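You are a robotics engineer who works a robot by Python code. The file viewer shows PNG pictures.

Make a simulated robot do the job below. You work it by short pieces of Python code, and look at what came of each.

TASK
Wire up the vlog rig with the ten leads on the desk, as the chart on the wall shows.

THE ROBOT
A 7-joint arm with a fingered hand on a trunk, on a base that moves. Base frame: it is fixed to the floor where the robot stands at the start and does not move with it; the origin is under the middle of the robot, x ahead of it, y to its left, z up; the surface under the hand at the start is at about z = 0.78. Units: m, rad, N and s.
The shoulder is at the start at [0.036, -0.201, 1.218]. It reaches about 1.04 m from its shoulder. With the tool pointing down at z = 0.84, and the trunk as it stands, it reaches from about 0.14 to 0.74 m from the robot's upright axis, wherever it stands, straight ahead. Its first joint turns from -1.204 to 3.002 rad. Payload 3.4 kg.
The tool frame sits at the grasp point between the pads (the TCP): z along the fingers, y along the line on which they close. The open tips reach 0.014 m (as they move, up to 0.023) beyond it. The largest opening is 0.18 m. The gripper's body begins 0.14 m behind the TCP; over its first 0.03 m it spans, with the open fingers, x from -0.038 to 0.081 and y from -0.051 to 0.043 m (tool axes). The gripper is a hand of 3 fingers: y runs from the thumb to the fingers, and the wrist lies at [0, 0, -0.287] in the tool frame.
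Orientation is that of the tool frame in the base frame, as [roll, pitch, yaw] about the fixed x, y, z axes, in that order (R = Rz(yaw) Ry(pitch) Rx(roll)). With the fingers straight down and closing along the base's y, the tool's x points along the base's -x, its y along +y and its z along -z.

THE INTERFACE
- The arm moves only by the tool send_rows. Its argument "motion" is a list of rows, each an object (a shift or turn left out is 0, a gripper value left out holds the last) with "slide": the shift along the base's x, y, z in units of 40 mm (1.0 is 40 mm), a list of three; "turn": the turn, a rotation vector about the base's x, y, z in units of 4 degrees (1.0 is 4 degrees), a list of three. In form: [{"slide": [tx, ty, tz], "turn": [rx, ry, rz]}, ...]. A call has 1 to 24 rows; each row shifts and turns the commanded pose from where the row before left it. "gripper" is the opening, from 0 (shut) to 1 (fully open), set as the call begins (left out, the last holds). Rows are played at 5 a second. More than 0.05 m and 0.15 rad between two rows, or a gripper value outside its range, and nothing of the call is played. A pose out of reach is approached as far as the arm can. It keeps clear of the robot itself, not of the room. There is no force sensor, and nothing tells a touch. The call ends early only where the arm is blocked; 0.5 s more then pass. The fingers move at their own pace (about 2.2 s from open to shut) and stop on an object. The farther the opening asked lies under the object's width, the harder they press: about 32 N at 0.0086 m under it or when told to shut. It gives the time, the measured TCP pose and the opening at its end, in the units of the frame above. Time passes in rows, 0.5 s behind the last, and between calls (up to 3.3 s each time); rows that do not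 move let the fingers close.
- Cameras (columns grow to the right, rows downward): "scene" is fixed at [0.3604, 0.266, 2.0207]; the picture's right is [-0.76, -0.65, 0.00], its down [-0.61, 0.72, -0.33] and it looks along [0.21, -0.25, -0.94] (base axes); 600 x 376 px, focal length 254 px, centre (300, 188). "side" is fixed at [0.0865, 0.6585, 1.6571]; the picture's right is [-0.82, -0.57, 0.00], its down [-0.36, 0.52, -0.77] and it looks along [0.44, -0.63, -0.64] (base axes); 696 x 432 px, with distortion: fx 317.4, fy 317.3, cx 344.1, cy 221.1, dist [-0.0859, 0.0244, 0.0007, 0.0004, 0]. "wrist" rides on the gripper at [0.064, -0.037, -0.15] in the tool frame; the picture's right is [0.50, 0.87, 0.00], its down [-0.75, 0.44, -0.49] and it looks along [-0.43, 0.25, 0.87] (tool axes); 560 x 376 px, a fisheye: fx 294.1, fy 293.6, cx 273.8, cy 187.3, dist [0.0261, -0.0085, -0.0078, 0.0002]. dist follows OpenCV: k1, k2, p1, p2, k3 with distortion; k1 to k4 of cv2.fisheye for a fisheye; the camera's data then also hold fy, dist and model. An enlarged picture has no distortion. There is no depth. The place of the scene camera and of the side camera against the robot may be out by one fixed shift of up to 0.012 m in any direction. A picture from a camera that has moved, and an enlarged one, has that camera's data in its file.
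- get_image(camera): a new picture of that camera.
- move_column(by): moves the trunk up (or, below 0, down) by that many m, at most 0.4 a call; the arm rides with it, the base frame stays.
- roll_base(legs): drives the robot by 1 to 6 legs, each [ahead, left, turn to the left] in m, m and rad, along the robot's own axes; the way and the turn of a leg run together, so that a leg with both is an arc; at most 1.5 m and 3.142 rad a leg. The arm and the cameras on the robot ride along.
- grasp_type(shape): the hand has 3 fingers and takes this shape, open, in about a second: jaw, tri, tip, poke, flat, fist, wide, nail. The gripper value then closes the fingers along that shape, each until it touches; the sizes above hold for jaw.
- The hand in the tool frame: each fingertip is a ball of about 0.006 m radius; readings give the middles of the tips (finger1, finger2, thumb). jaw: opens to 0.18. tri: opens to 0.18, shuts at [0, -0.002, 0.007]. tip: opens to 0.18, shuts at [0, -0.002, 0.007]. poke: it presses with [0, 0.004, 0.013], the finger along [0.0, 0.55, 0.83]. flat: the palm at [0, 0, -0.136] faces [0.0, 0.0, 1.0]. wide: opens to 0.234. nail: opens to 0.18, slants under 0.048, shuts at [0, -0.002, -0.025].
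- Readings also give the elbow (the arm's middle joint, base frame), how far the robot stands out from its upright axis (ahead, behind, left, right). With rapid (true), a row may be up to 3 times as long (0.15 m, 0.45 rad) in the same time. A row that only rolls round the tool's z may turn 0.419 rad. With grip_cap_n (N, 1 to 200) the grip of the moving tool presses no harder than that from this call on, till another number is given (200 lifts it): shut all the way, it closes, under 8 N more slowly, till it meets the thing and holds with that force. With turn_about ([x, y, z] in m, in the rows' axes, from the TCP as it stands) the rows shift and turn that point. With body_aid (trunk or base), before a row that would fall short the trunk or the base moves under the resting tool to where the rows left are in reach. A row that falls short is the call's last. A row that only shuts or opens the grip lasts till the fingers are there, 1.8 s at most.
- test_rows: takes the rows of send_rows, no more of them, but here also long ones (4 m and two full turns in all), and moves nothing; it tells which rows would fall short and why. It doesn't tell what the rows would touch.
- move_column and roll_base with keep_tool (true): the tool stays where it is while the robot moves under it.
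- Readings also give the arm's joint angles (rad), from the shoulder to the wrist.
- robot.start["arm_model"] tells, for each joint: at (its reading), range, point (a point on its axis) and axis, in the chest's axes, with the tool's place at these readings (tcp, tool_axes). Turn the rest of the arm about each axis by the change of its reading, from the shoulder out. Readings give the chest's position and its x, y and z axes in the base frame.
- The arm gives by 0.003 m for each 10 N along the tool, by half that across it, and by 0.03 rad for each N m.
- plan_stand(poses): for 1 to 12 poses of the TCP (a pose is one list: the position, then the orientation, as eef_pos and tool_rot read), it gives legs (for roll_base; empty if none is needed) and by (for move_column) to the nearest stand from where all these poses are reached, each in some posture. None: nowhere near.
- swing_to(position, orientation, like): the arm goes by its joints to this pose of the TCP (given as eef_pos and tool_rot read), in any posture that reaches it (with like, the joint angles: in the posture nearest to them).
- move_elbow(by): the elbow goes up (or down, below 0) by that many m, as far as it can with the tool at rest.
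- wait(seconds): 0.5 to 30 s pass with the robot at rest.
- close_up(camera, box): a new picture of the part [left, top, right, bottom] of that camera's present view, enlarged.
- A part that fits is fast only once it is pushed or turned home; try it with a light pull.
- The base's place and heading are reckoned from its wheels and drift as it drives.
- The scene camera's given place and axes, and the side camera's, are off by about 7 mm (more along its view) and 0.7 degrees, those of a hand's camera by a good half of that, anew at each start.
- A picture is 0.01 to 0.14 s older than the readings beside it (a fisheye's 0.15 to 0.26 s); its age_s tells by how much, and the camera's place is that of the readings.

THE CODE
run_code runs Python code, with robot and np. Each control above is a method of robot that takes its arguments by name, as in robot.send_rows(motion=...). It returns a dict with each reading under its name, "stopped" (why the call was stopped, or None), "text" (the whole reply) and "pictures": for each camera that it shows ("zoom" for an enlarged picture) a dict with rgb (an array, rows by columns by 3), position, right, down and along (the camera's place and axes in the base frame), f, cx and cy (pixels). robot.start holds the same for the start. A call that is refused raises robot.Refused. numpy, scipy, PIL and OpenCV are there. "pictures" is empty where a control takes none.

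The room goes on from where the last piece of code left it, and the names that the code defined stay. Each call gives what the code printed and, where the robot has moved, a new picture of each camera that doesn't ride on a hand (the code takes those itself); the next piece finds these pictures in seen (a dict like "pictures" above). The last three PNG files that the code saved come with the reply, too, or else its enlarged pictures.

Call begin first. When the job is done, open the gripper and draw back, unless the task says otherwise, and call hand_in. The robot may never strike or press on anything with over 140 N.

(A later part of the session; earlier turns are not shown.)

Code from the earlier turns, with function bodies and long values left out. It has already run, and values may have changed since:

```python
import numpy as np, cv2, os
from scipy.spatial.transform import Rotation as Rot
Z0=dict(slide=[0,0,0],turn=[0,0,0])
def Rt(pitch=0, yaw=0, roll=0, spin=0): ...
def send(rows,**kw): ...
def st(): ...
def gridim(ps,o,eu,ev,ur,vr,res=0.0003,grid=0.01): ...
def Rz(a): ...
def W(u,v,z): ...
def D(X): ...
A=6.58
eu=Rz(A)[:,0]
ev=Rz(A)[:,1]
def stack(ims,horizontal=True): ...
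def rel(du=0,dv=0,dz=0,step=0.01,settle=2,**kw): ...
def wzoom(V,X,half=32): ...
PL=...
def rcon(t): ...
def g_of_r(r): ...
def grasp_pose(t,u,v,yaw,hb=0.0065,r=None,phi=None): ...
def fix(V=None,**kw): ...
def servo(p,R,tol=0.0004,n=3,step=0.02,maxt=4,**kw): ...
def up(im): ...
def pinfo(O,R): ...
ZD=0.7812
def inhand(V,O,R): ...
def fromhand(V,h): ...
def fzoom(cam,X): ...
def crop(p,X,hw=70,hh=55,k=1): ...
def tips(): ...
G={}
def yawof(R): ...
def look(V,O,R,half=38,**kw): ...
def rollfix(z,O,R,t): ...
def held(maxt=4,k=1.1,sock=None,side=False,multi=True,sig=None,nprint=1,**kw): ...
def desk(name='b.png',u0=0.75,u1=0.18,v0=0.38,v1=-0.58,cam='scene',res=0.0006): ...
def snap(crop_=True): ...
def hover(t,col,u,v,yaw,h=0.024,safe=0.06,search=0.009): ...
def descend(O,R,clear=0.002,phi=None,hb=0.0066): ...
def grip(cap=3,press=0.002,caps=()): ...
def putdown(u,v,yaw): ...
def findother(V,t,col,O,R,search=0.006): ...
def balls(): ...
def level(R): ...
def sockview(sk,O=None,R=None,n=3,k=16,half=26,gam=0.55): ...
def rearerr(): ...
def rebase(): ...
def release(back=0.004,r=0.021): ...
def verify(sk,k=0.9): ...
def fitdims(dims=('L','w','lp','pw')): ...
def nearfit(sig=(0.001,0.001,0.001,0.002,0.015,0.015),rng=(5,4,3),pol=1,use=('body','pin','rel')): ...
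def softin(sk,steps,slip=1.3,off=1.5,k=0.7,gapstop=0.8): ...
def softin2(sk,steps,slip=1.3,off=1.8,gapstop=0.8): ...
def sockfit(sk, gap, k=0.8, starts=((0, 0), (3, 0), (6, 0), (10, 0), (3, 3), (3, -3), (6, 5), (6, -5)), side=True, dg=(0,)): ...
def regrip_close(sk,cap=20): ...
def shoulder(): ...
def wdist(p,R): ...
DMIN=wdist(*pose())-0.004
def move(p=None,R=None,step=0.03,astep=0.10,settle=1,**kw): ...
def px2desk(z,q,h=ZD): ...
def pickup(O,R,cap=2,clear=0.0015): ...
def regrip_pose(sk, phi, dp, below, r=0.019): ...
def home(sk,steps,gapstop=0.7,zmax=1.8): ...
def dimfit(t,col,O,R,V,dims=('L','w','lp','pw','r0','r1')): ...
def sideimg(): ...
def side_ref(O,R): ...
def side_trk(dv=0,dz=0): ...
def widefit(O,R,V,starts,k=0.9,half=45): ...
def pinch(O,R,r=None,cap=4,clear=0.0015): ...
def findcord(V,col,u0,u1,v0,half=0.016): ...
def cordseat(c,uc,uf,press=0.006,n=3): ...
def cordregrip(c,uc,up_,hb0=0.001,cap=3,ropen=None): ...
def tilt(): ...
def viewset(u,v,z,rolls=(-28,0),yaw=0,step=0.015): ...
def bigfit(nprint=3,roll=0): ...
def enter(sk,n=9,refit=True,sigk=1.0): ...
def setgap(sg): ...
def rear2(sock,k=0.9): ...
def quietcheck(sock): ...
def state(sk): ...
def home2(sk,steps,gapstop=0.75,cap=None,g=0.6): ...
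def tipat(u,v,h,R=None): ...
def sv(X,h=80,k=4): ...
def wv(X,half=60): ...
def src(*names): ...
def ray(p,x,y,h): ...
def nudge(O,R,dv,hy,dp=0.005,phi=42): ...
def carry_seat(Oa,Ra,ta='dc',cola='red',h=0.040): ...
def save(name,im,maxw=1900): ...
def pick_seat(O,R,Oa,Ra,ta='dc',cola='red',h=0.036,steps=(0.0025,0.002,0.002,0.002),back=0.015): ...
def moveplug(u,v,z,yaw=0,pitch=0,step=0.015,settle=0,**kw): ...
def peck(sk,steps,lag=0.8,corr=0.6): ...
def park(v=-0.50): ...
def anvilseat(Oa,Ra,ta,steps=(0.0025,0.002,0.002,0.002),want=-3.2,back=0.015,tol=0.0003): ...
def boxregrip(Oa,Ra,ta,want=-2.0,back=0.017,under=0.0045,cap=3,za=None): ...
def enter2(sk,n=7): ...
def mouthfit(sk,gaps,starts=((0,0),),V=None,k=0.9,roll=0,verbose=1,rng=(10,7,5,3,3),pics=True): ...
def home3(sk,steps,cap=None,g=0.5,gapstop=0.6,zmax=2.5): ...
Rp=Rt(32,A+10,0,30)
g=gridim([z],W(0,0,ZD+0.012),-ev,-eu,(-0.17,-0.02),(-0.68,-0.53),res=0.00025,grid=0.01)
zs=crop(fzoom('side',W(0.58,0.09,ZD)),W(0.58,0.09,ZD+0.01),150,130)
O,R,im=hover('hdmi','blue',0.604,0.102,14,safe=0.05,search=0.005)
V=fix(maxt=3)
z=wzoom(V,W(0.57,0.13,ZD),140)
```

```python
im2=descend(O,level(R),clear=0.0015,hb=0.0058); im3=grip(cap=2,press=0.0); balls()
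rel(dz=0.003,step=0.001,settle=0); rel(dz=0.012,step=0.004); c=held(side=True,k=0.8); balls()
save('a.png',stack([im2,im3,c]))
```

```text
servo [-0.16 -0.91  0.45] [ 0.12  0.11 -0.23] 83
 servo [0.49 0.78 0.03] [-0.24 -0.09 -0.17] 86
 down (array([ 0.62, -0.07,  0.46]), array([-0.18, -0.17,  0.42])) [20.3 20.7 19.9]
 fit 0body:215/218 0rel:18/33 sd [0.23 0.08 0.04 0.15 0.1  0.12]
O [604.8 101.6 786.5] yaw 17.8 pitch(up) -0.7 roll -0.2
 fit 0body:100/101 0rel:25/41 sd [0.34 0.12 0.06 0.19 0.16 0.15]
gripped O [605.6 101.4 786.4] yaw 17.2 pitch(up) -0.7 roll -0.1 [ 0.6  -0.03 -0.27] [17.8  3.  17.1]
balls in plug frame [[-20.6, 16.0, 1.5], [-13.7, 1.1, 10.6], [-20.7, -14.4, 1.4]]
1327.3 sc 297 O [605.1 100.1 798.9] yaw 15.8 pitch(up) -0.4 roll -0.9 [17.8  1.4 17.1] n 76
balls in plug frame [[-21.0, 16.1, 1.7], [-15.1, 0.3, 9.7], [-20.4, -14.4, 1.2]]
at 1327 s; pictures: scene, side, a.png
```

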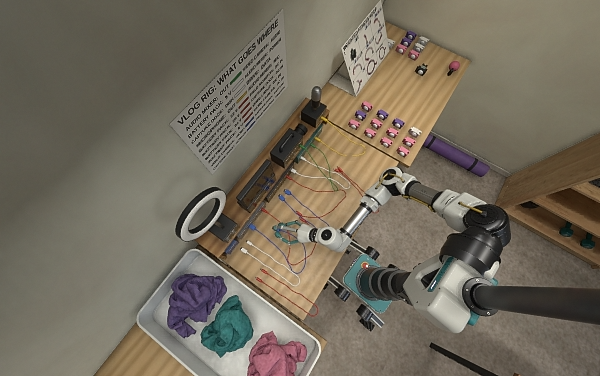

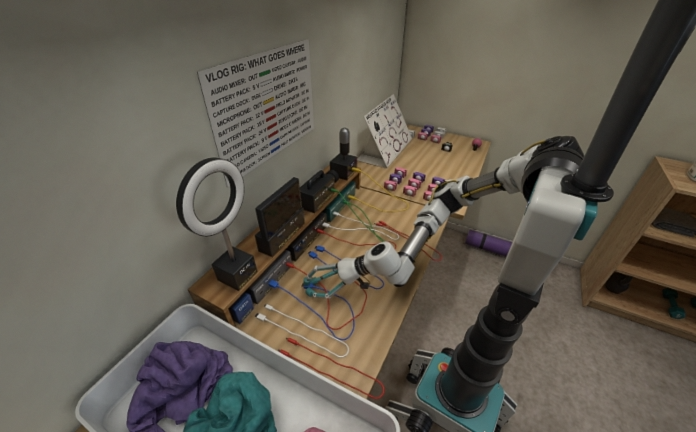

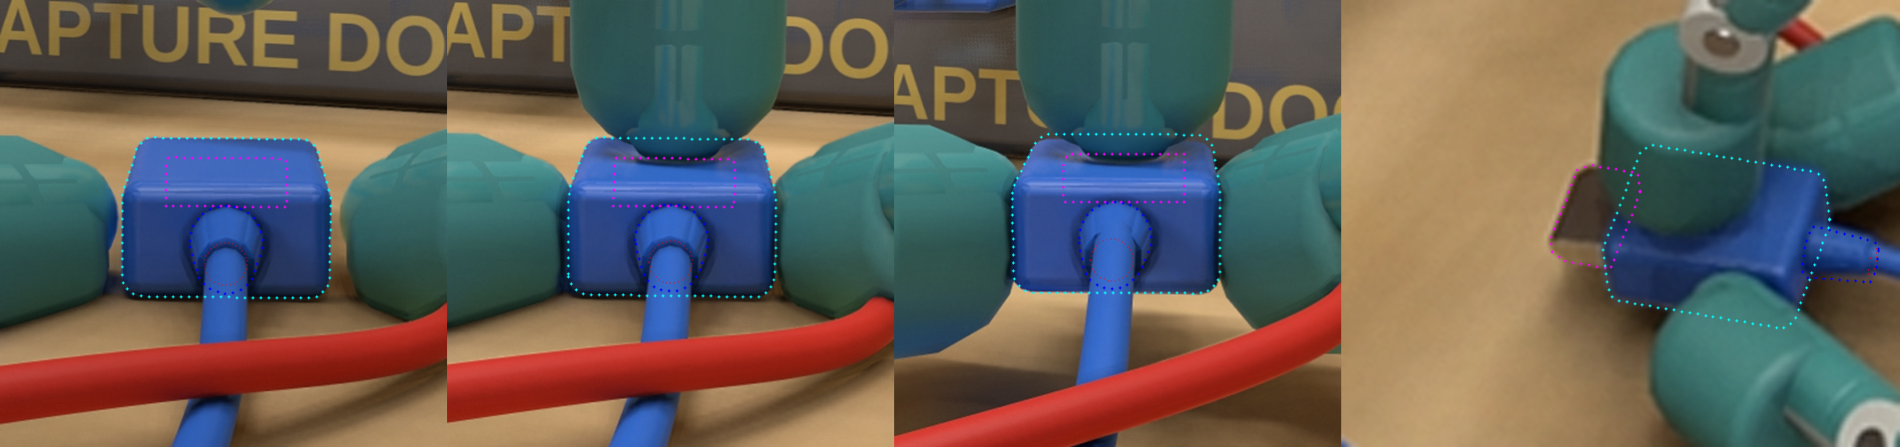

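```python
moveplug(0.612,0.105,ZD+0.042,14,step=0.01); moveplug(0.612,0.197,ZD+0.042,10,step=0.012,settle=2); c=held(side=True,k=0.8)
V=G['V']; z=wzoom(V,W(0.59,0.197,ZD),110); save('a.png',stack([c,up(z['rgb'])]))
```

```text
1330.5 sc 204 O [611.8 194.2 824.6] yaw 11.2 pitch(up) -1.2 roll 0.2 [17.8  2.8 17.1] n 48
at 1331 s; pictures: scene, side, a.png
```

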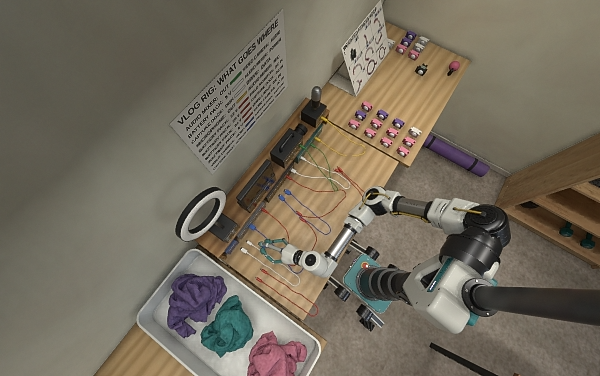

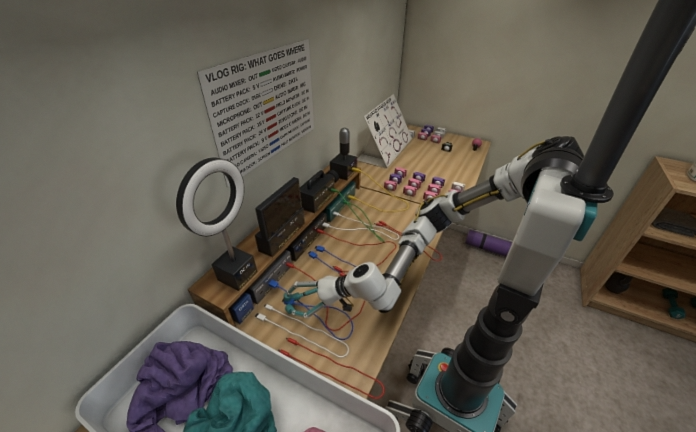

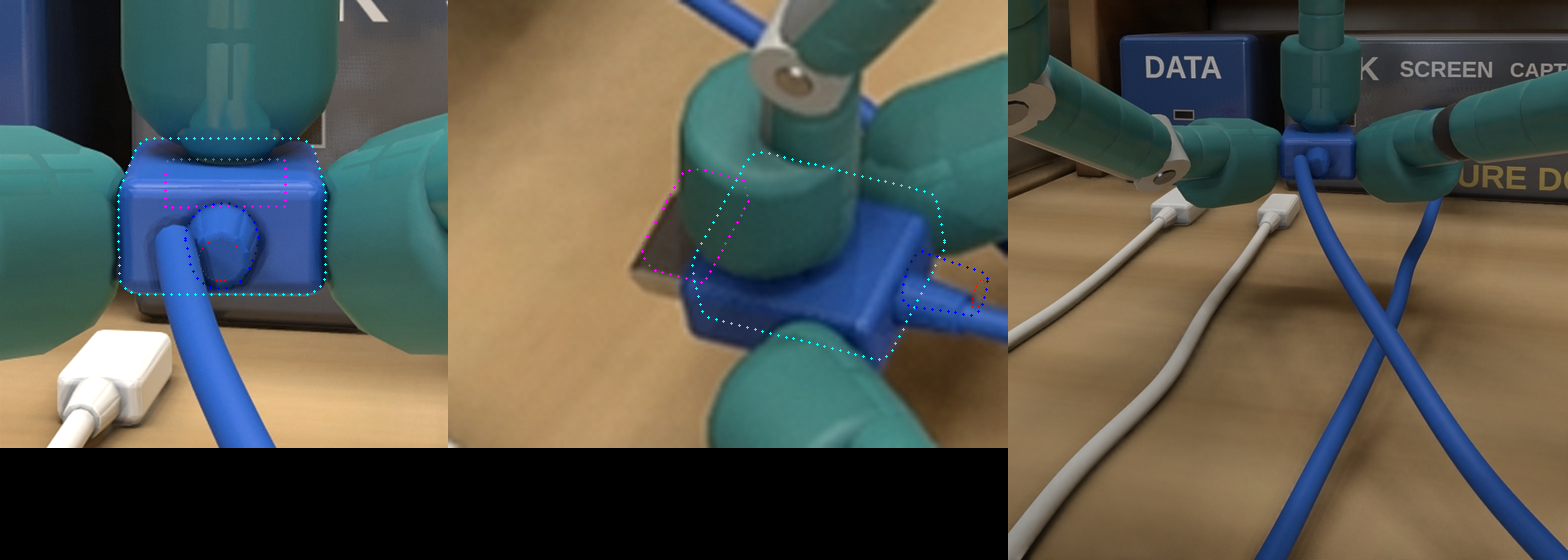

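```python
send([Z0]*2); c=held(side=True,k=0.8)
O,R,im=putdown(0.612,0.195,10); B1R=(O.copy(),R.copy())
rel(dz=0.05,step=0.02,settle=0)
sk='dock.CAPTURE'
move(W(0.64,0.0,0.88),Rt(55,A-8,0,30)); fix(maxt=4)
Oa,Ra,ia=hover('hdmi','blue',0.674,-0.087,0,h=0.045,safe=0.06,search=0.006)
O,R,ib=hover('hdmi','blue',0.680,-0.048,-14,h=0.03,safe=0.05,search=0.006)
save('a.png',stack([im,ia,ib]))
```

```text
1331.0 sc 322 O [610.6 198.3 825.4] yaw 11.5 pitch(up) -1.8 roll 0.4 [17.8  2.8 17.1] n 47
 coarse [613.2 202.6  38.5] -0.86
 fit 0body:203/210 0rel:23/30 sd [0.35 0.11 0.1  0.17 0.11 0.24]
O [612.  201.7 786.5] yaw 36.0 pitch(up) -4.0 roll 0.3
WEAK localisation 1
 coarse [669.7 -87.    3. ] -0.92
 fit 0body:199/202 0rel:34/39 sd [0.27 0.05 0.12 0.2  0.15 0.13]
O [670.1 -86.5 787. ] yaw 4.5 pitch(up) 0.0 roll 0.0
 coarse [676.4 -48.6 -12.4] -0.93
 fit 0body:176/177 0rel:39/42 sd [0.2  0.07 0.11 0.22 0.25 0.12]
O [676.8 -48.9 786.9] yaw -13.0 pitch(up) -0.1 roll -0.1
at 1346 s; pictures: scene, side, a.png
```

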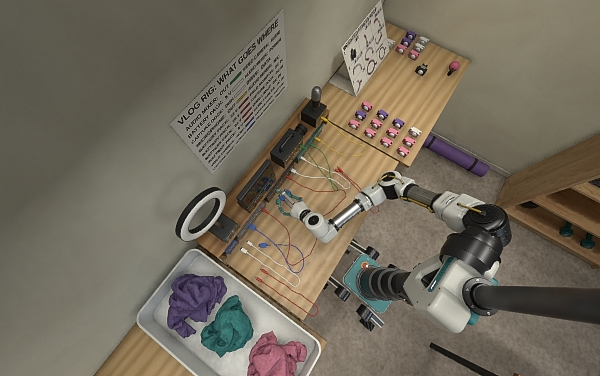

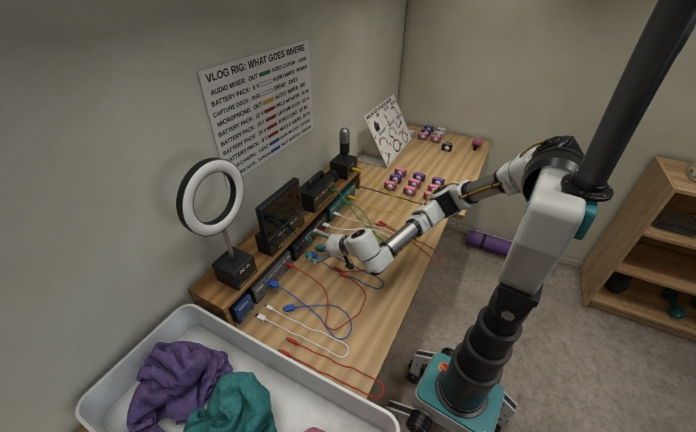

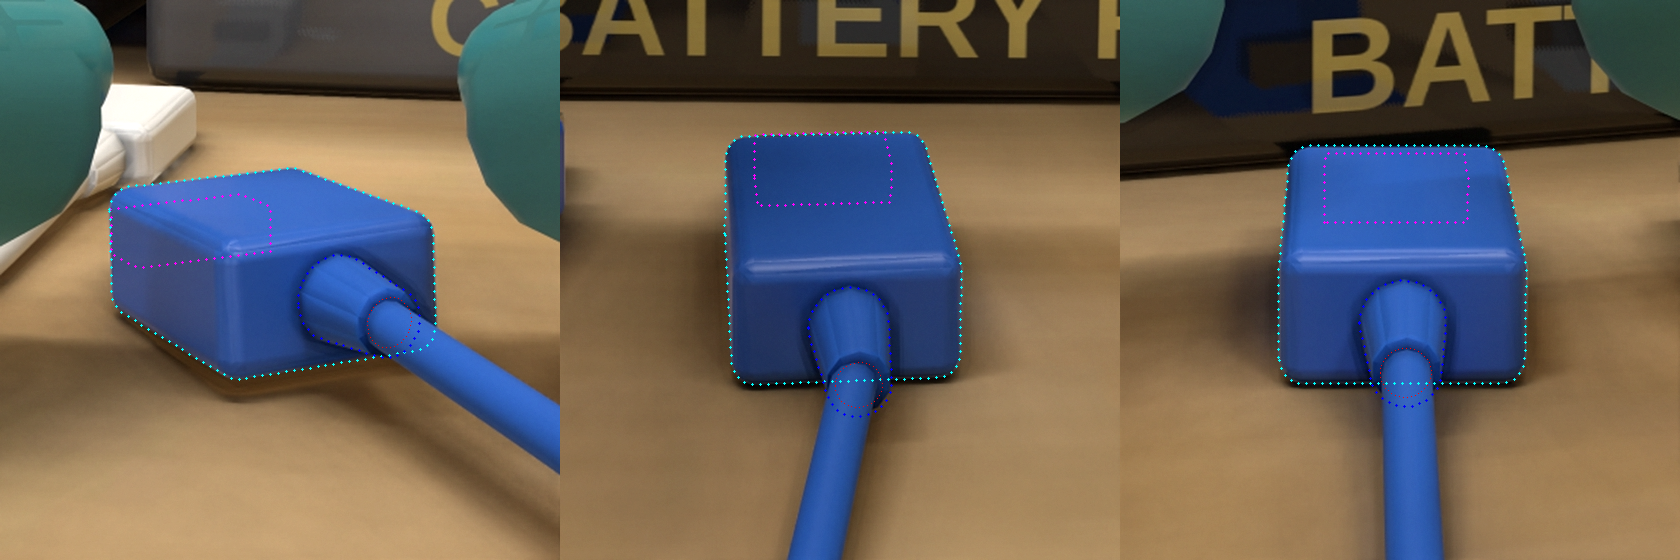

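```python
def boxregrip(Oa,Ra,ta,want=-2.0,back=0.017,cap=2,za=None,lat=0.0007,g=0.0):
    t=G['t']; m=PL[t]; yaw=yawof(Ra); a=Rz(A+yaw)[:,0]; C=Oa-a*back; z=(Oa[2]+PL[ta]['h']/2 if za is None else za)+m['h']/2; Od=D(C+a*m['dp'])
    moveplug(Od[0],Od[1],z+0.005,yaw,step=0.006,settle=3); fix(maxt=3)
    moveplug(Od[0],Od[1],z+0.001,yaw,step=0.003,settle=3); V=fix(maxt=3); O,R=fromhand(V,G['H']); rel(dz=z-(O-R[:,0]*m['dp'])[2]-0.0003,step=0.001)
    ims=[snap()]; ro=rcon(t)+0.0006; send([Z0]*2,gripper=g_of_r(ro)); V=fix(maxt=4)
    O=W(Od[0],Od[1],z); O,R,z1=look(V,O,Rz(A+yaw),sig=(0.001,0.002,0.001,0.02,0.02,0.06),rng=(12,8,5,3,3)); print(pinfo(O,R)); ims.append(snap())
    o=D(O+R[:,1]*lat); pg,Rg=grasp_pose(t,o[0],o[1],yawof(R),hb=(O-R[:,0]*m['dp'])[2]-ZD+want/1000,r=rcon(t)); V=servo(pg,Rg,n=4,step=0.002,tol=0.0005); ims.append(snap())
    send([Z0],gripper=g,grip_cap_n=cap); send([Z0]*4); V=fix(maxt=4)
    O,R,z1=look(V,O,R,sig=(0.001,0.002,0.001,0.06,0.06,0.06),rng=(16,12,8,5,3,3)); G['H']=inhand(V,O,R); G['O'],G['R'],G['V']=O,R,V; print(pinfo(O,R)); balls(); ims.append(snap())
    return stack(ims)
im2=descend(O+R[:,1]*0.0006,level(R),clear=0.0012,hb=0.0062); im3=grip(cap=2,press=0.0); balls()
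rel(dz=0.003,step=0.001,settle=0); rel(dz=0.02,step=0.005,settle=3); c=held(side=True,k=0.8); balls()
Oa,Ra,ia=findother(G['V'],'hdmi','blue',Oa,Ra,search=0.003)
save('a.png',stack([im2,im3,c,ia]))
```

```text
servo [-0.42 -0.73 -0.25] [ 0.1   0.24 -0.17] 53
 servo [0.28 1.02 0.84] [ 0.04 -0.38 -0.12] 56
 servo [0.32 0.87 0.  ] [-0.16  0.09  0.38] 56
 down (array([-0.12, -0.55,  0.17]), array([-0.2 ,  0.02, -0.11])) [20.  21.1 19.9]
 fit 0body:169/175 0rel:29/31 sd [0.22 0.08 0.05 0.21 0.12 0.13]
O [677.  -49.  786.6] yaw -13.0 pitch(up) -0.4 roll 0.0
 fit 0body:36/42 0rel:44/46 sd [0.45 0.14 0.09 0.33 0.17 0.19]
gripped O [677.3 -49.4 786.6] yaw -14.1 pitch(up) -0.3 roll -0.1 [-0.61 -0.77 -1.33] [17.9  4.2 17.2]
balls in plug frame [[-21.7, 15.2, 0.7], [-14.0, -0.6, 11.2], [-21.8, -15.2, 1.1]]
1355.6 sc 216 O [677.3 -50.1 807.1] yaw -14.4 pitch(up) -0.9 roll -1.1 [17.9  4.1 17.2] n 52
balls in plug frame [[-21.6, 15.4, 1.3], [-14.7, -0.6, 11.9], [-21.6, -15.1, 1.2]]
 coarse [669.7 -86.2   3.9] -0.82
 fit 0body:139/164 0pin:1/4 0rel:27/32 sd [0.34 0.15 0.12 0.25 0.2  0.24]
O [672.  -86.8 786.5] yaw 6.2 pitch(up) 0.9 roll 0.7
at 1356 s; pictures: scene, side, a.png
```

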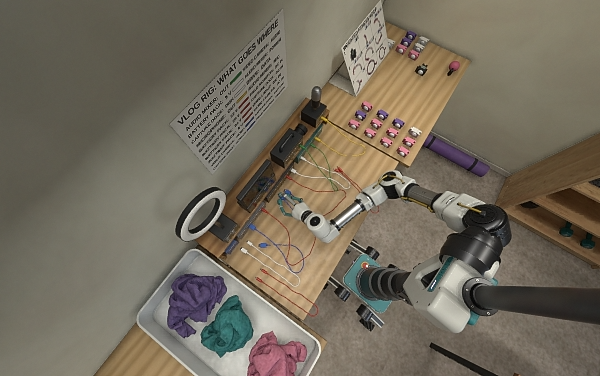

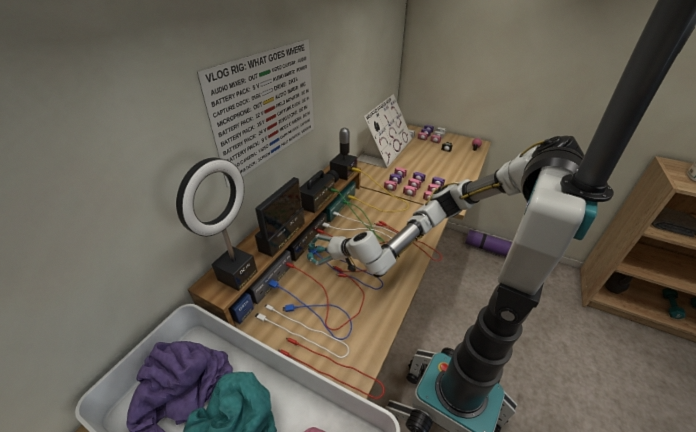

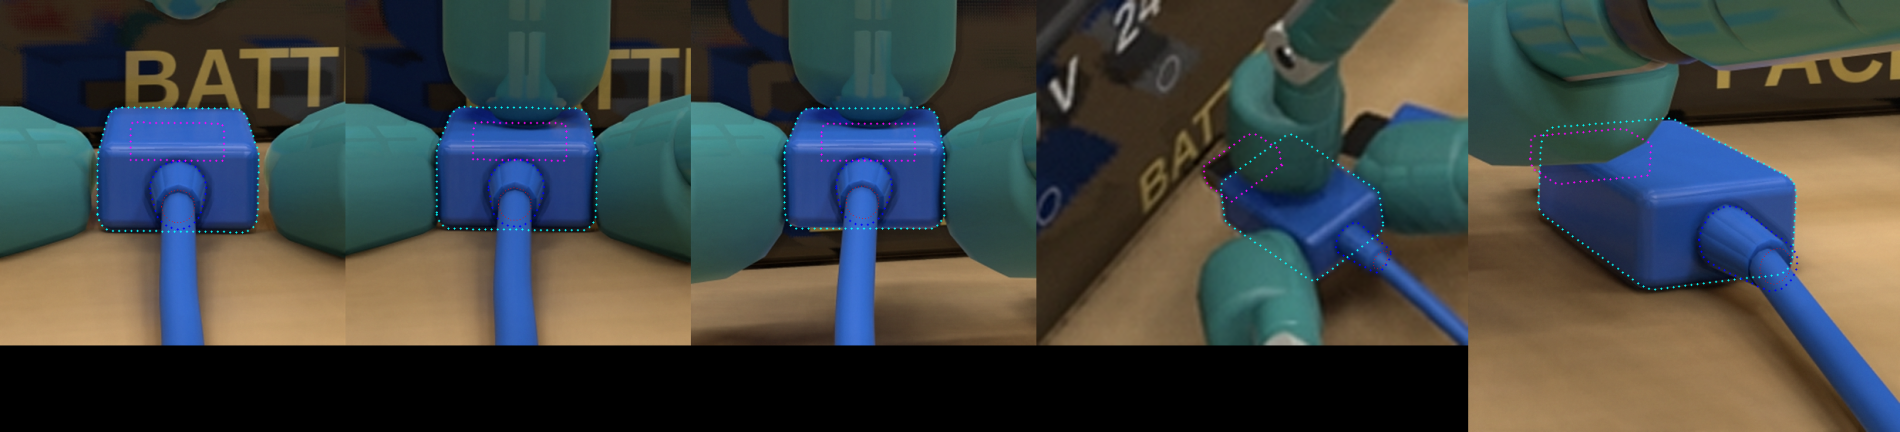

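```python
moveplug(0.672,-0.070,0.810,-4,step=0.008); moveplug(0.673,-0.0866,0.808,5,step=0.008)
Oa[2]=0.7868
c=boxregrip(Oa,Rz(A+5),'hdmi',want=-2.0); save('b.png',c)
rel(dz=0.005,step=0.002,settle=0); rel(dz=0.02,step=0.006,settle=3); d=held(side=True); balls(); save('c.png',d)
```

```text
1361.0 sides [17.9 17.4] top 3.5 z [6.7 6.1 7.1] 0.0177
 fit 0body:59/69 0rel:4/5 sd [0.84 0.52 0.12 0.37 0.24 1.19]
O [675.9 -87.5 799.2] yaw 3.2 pitch(up) 0.6 roll 1.5
1362.4 sides [20.5 20.6] top 18.9 z [7.  7.5 6.9] 0.0273
 servo [0.45 0.39 0.35] [-0.11 -0.25  0.36] 67
1363.5 sides [20.5 20.6] top 19.1 z [7.  8.1 6.9] 0.0278
 fit 0body:17/24 0rel:7/12 sd [0.88 0.31 0.3  1.24 0.5  0.75]
O [676.5 -88.7 799.8] yaw -1.4 pitch(up) 0.6 roll 5.7
balls in plug frame [[-22.1, 16.0, -3.2], [-12.2, 2.4, 10.5], [-19.5, -14.7, -0.2]]
1365.6 sides [17.8 17.9] top 6.2 z [6.9 6.9 7.1] 0.0192
  roll weak 0.54
  roll weak 0.67
1368.2 sc 182 O [678.  -92.8 823.3] yaw -9.2 pitch(up) -1.0 roll 5.5 [18.1  5.3 19.3] n 73
balls in plug frame [[-25.7, 16.2, -3.1], [-16.2, 4.0, 10.9], [-19.7, -15.5, -0.9]]
at 1368 s; pictures: scene, side, b.png, c.png
```

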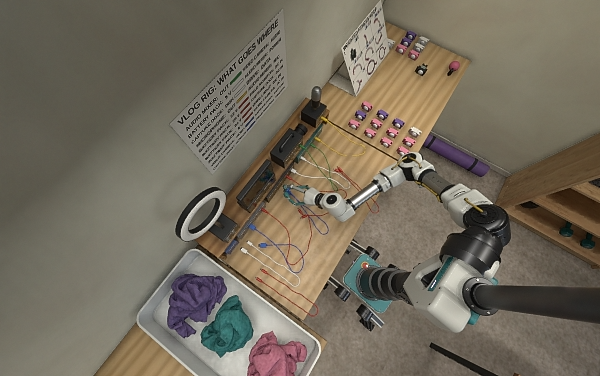

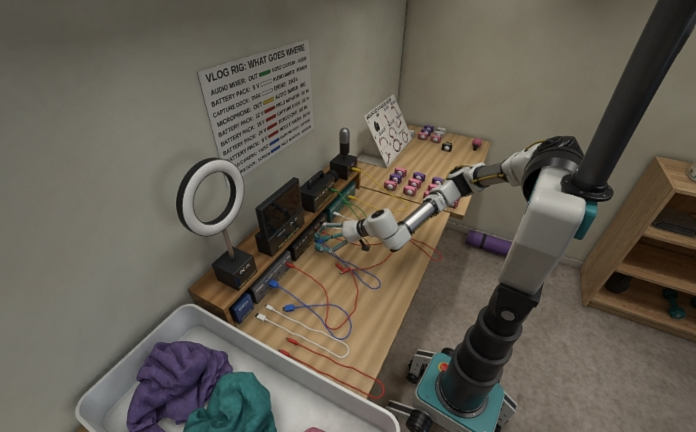

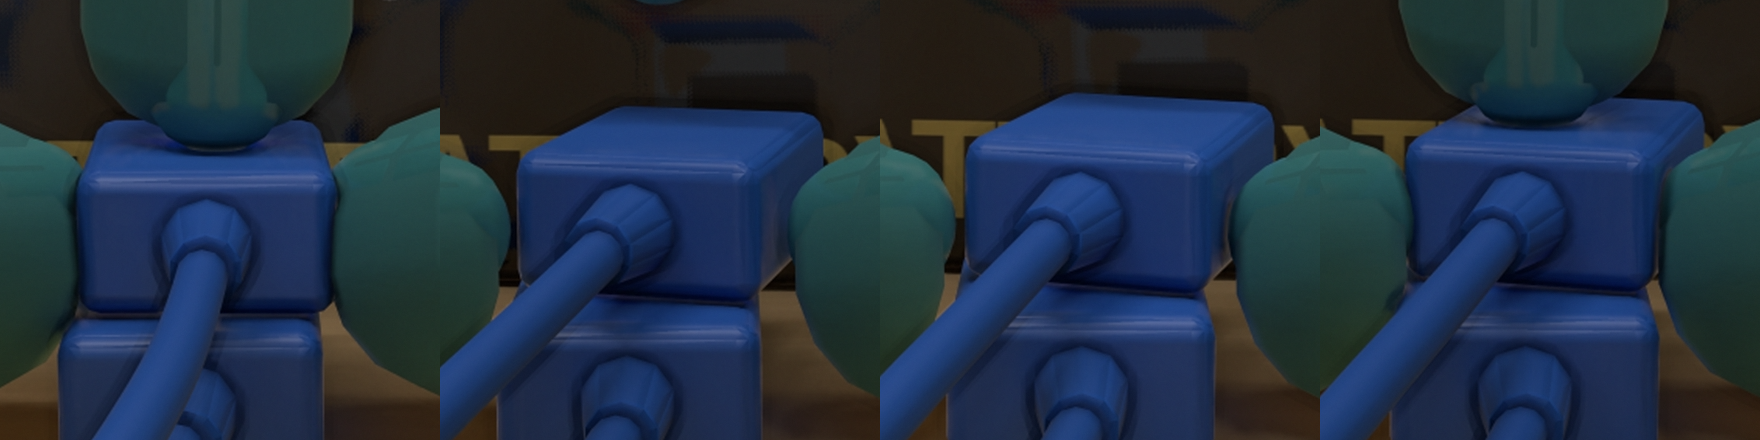

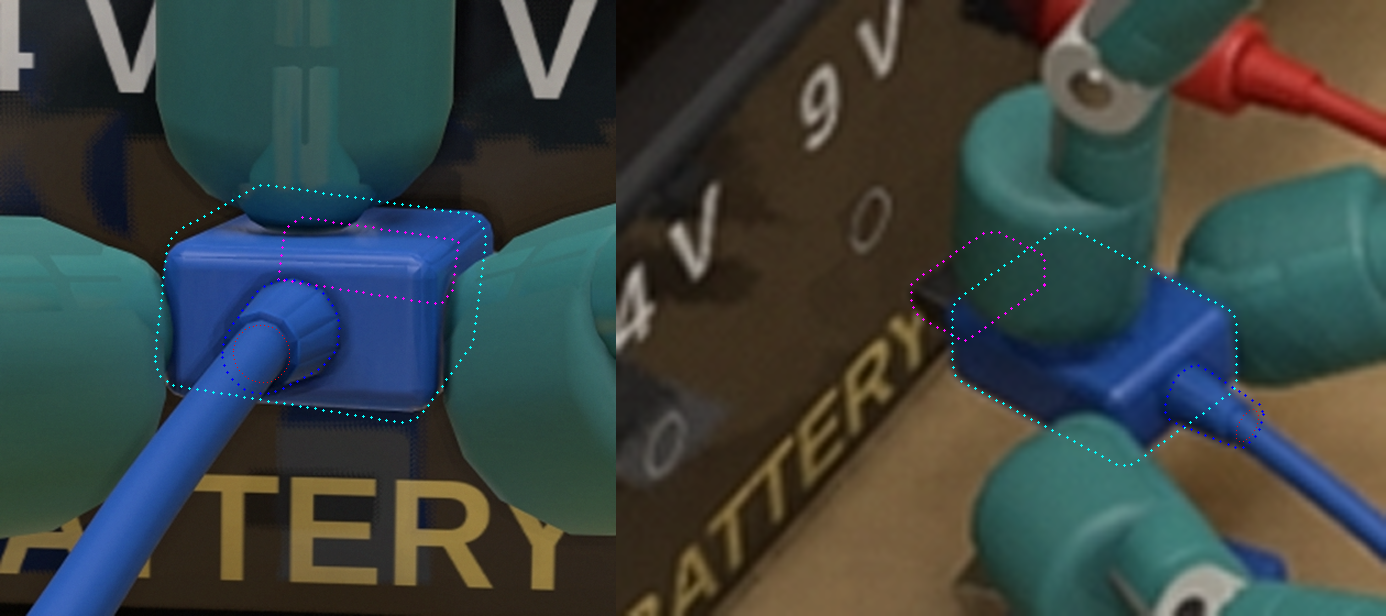

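```python
V=G['V']; O,R=G['O'],G['R']; R=Rz(A-10)@Rot.from_euler('yx',[1,1.0],degrees=True).as_matrix(); G['H']=inhand(V,O,R)
d=held(side=True,sig=(0.002,0.002,0.002,0.02,0.06,0.05)); balls(); save('c.png',d)
Ca=Oa-Rz(A+5)[:,0]*0.016; Ra2=Rz(A-12)
c=boxregrip(Ca+Ra2[:,0]*0.016+ev*0.002,Ra2,'hdmi',want=-2.0,back=0.019); save('b.png',(np.clip(c*1.6,0,255)).astype(np.uint8))
rel(dz=0.005,step=0.002,settle=0); rel(dz=0.02,step=0.006,settle=3); d=held(side=True,sig=(0.002,0.002,0.002,0.02,0.06,0.05)); balls(); save('a.png',d)
```

```text
roll weak 0.69
1368.2 sc 254 O [678.7 -94.  822.4] yaw -11.6 pitch(up) -2.4 roll -1.9 [18.1  5.3 19.3] n 73
balls in plug frame [[-27.2, 16.4, -0.8], [-17.5, 2.9, 11.8], [-19.8, -15.0, -2.4]]
1371.9 sides [18.1 19.3] top 5.3 z [8.4 6.1 7.6] 0.0192
 fit 0body:119/119 0rel:27/37 sd [0.5  0.05 0.06 0.2  0.12 0.22]
O [673.9 -89.6 798.6] yaw -12.2 pitch(up) -0.1 roll -0.2
1373.3 sides [20.9 20.4] top 19.9 z [7.3 7.3 7.4] 0.0289
 servo [-0.25  0.85 -0.77] [0.2  0.18 0.46] 66
 servo [-0.12 -1.1  -0.  ] [-0.27 -0.07 -0.45] 67
 servo [-0.34 -0.09  0.38] [-0.22 -0.05  0.01] 62
1376.4 sides [18.9 20.4] top 19.9 z [6.9 7.3 7.4] 0.0281
 fit 0body:51/51 0rel:34/36 sd [0.45 0.11 0.08 0.42 0.19 0.16]
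O [674.  -90.1 798.7] yaw -12.6 pitch(up) -0.1 roll 0.4
balls in plug frame [[-20.6, 16.3, -1.2], [-12.7, 1.6, 10.7], [-20.5, -14.4, -0.6]]
1378.5 sides [17.8 17.3] top 5.5 z [7.4 7.1 7.2] 0.0184
1380.9 sc 232 O [674.8 -89.5 821.5] yaw -12.3 pitch(up) -3.9 roll -1.6 [17.8  4.9 17.3] n 69
balls in plug frame [[-20.8, 16.3, -0.4], [-13.7, 1.3, 10.6], [-20.8, -14.4, -0.9]]
at 1381 s; pictures: scene, side, c.png, b.png, a.png
```

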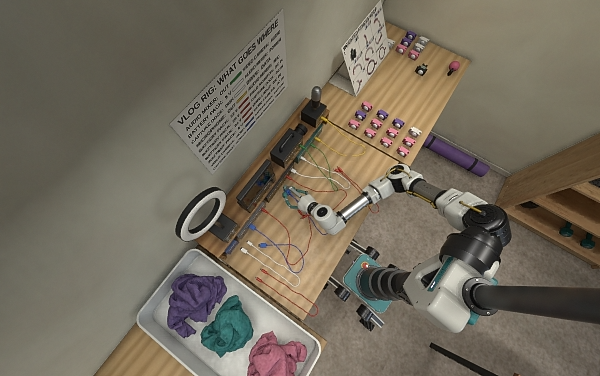

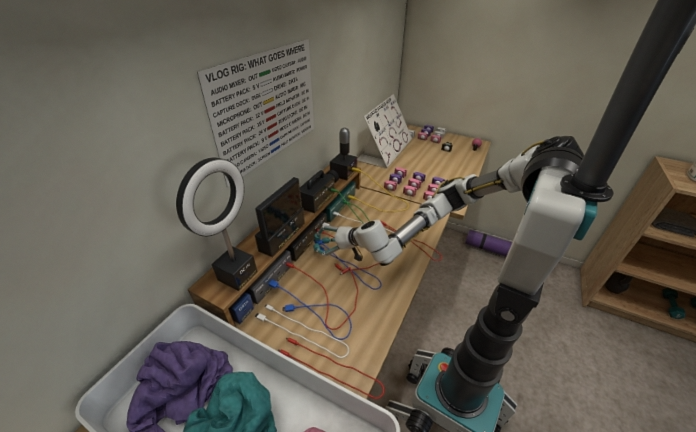

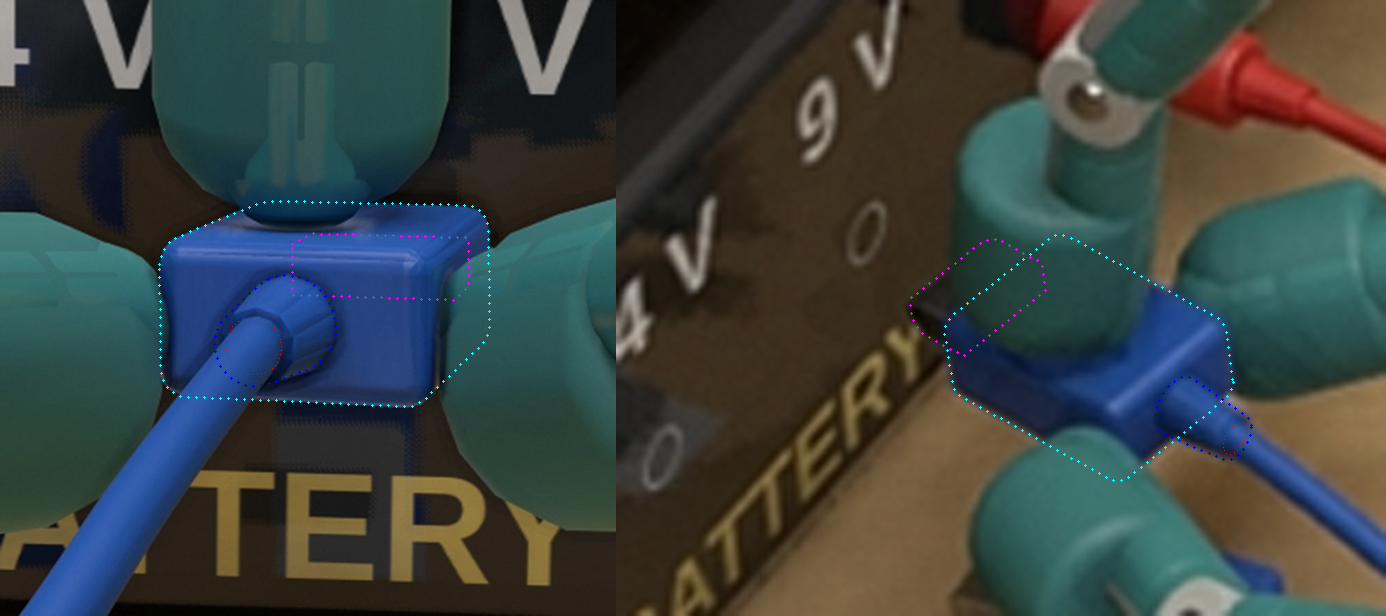

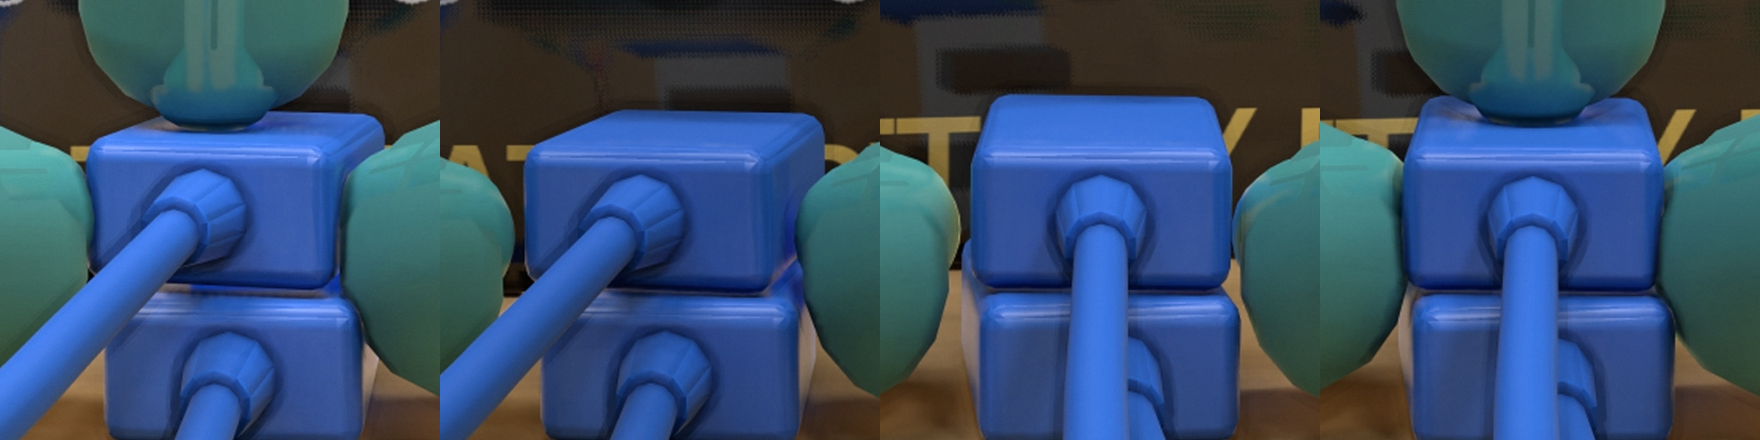

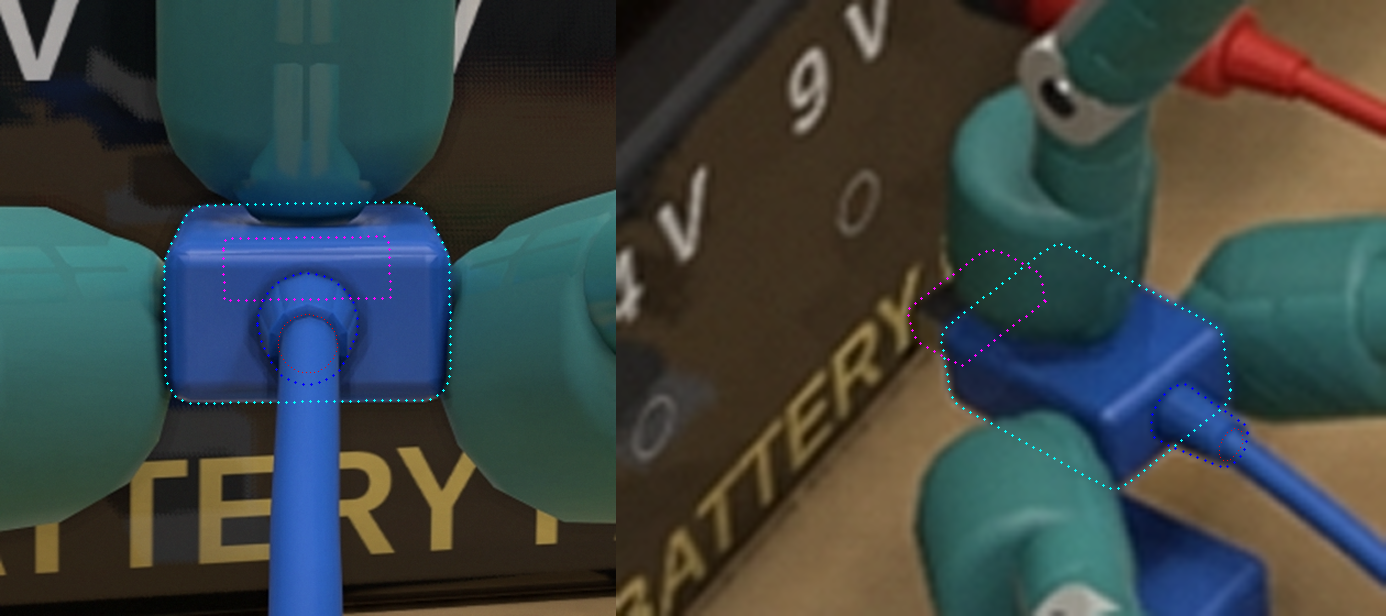

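```python
send([Z0]*3,grip_cap_n=5)
moveplug(0.655,-0.075,0.86,-8,step=0.012); moveplug(0.655,-0.03,0.915,0,step=0.012); moveplug(0.65,0.09,0.905,12,step=0.012,settle=2); fix(maxt=4)
viewset(0.63,0.10,0.85,yaw=22,rolls=(-30,0),step=0.012); im=bigfit(); save('a.png',im)
O,R=G['O'],G['R']; R2=rollfix(G['mv'][0],O,R,'hdmi'); print(pinfo(O,R2))
```

```text
WEAK localisation 0
n [82, 62]
 fit 0body:19/23 0rel:8/14 1body:29/29 1pin:37/37 2body:26/26 2pin:45/45 sd [0.08 0.1  0.05 0.31 0.37 0.28]
sc 537 O [629.6  99.2 845.2] yaw 20.4 pitch(up) -3.0 roll 1.3
sc 530 O [629.6  99.2 845.3] yaw 20.9 pitch(up) -4.6 roll 0.4
sc 526 O [629.5  99.2 845.3] yaw 21.2 pitch(up) -4.5 roll 0.2
balls in plug frame [[-21.8, 15.8, 1.8], [-18.1, 0.9, 12.1], [-20.7, -13.5, 2.9]]
tilt 61.6
  roll weak 0.62
O [629.6  99.2 845.2] yaw 20.4 pitch(up) -3.0 roll 1.3
at 1394 s; pictures: scene, side, a.png
```

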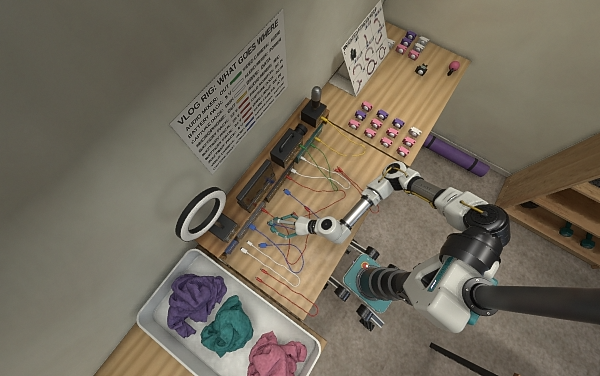

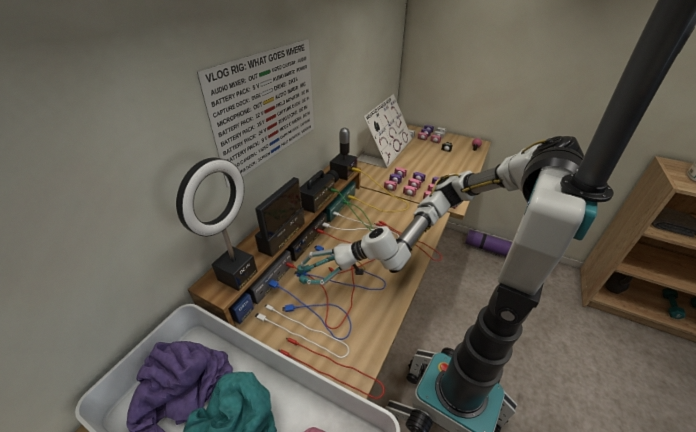

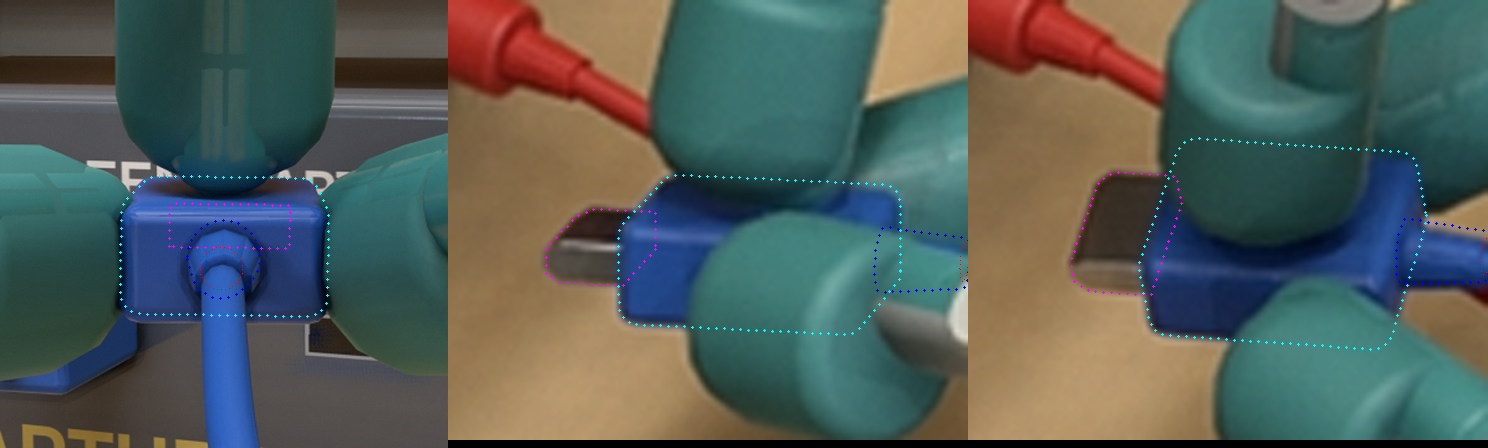

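```python
send([Z0],grip_cap_n=2); print(tips())
desk('b.png',u0=0.72,u1=0.33,v0=0.30,v1=-0.2,cam='side',res=0.0004)
V=G['V']; z=wzoom(V,W(0.57,0.09,ZD),160); save('a.png',up(z['rgb']))
```

```text
[17.3  1.7 18. ]
at 1394 s; pictures: scene, side, b.png, a.png
```

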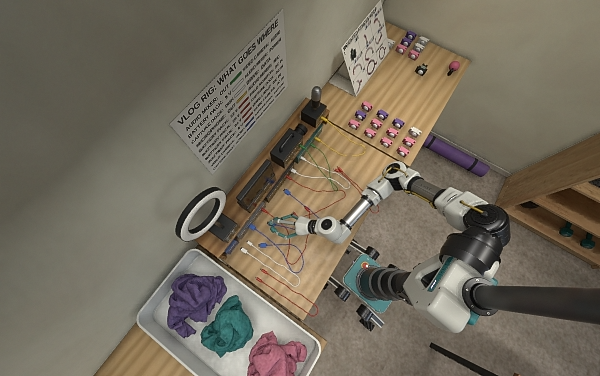

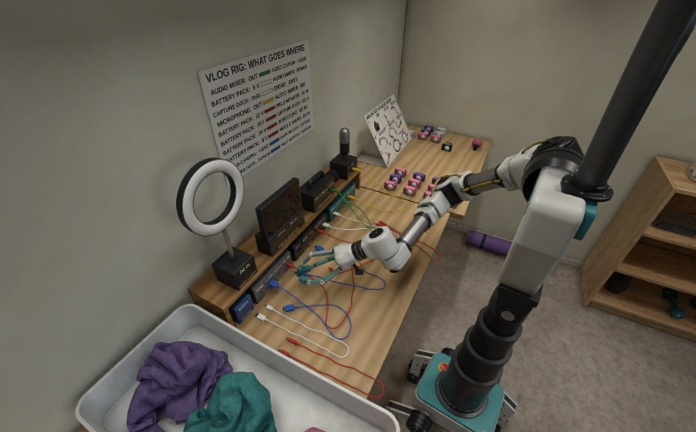

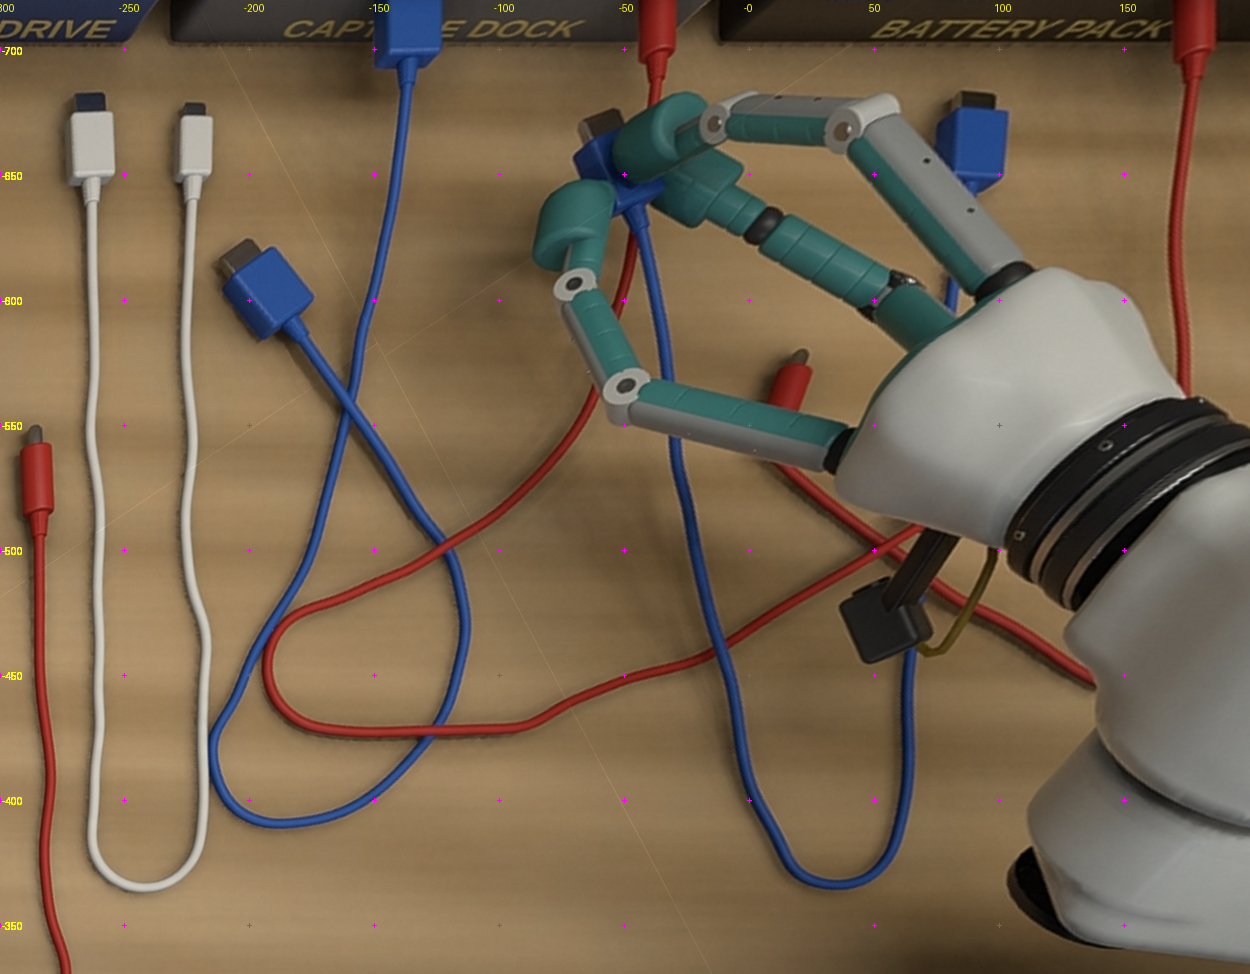

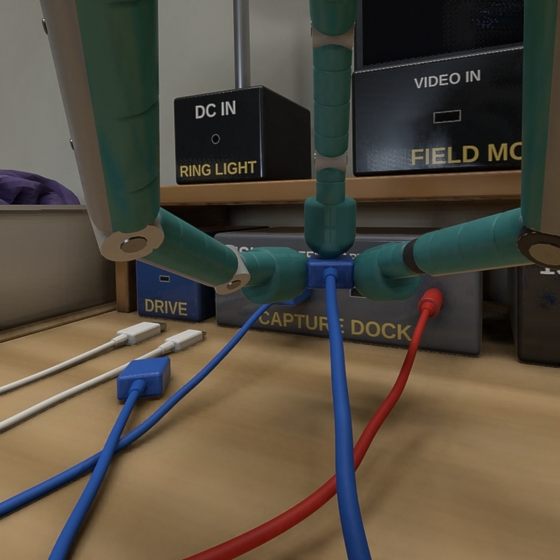

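```python
moveplug(0.612,0.195,0.826,36,step=0.012,settle=3); d=held(side=True,k=0.8,sig=(0.002,0.002,0.002,0.02,0.06,0.05)); balls()
Oa,Ra,ia=findother(G['V'],'hdmi','blue',B1R[0],B1R[1],search=0.003); save('a.png',stack([d,ia]))
```

```text
1396.1 sc 395 O [609.9 197.2 827.6] yaw 39.2 pitch(up) 0.4 roll 0.5 [15.9  2.7 18.3] n 55
balls in plug frame [[-20.9, 13.8, 1.1], [-16.4, -0.1, 11.2], [-21.0, -15.5, -0.0]]
 coarse [614.8 203.8  35.6] -0.69
 fit 0body:177/177 0rel:30/36 sd [0.24 0.23 0.09 0.18 0.12 0.19]
O [613.2 202.4 786.1] yaw 35.5 pitch(up) -4.3 roll -0.0
at 1396 s; pictures: scene, side, a.png
```

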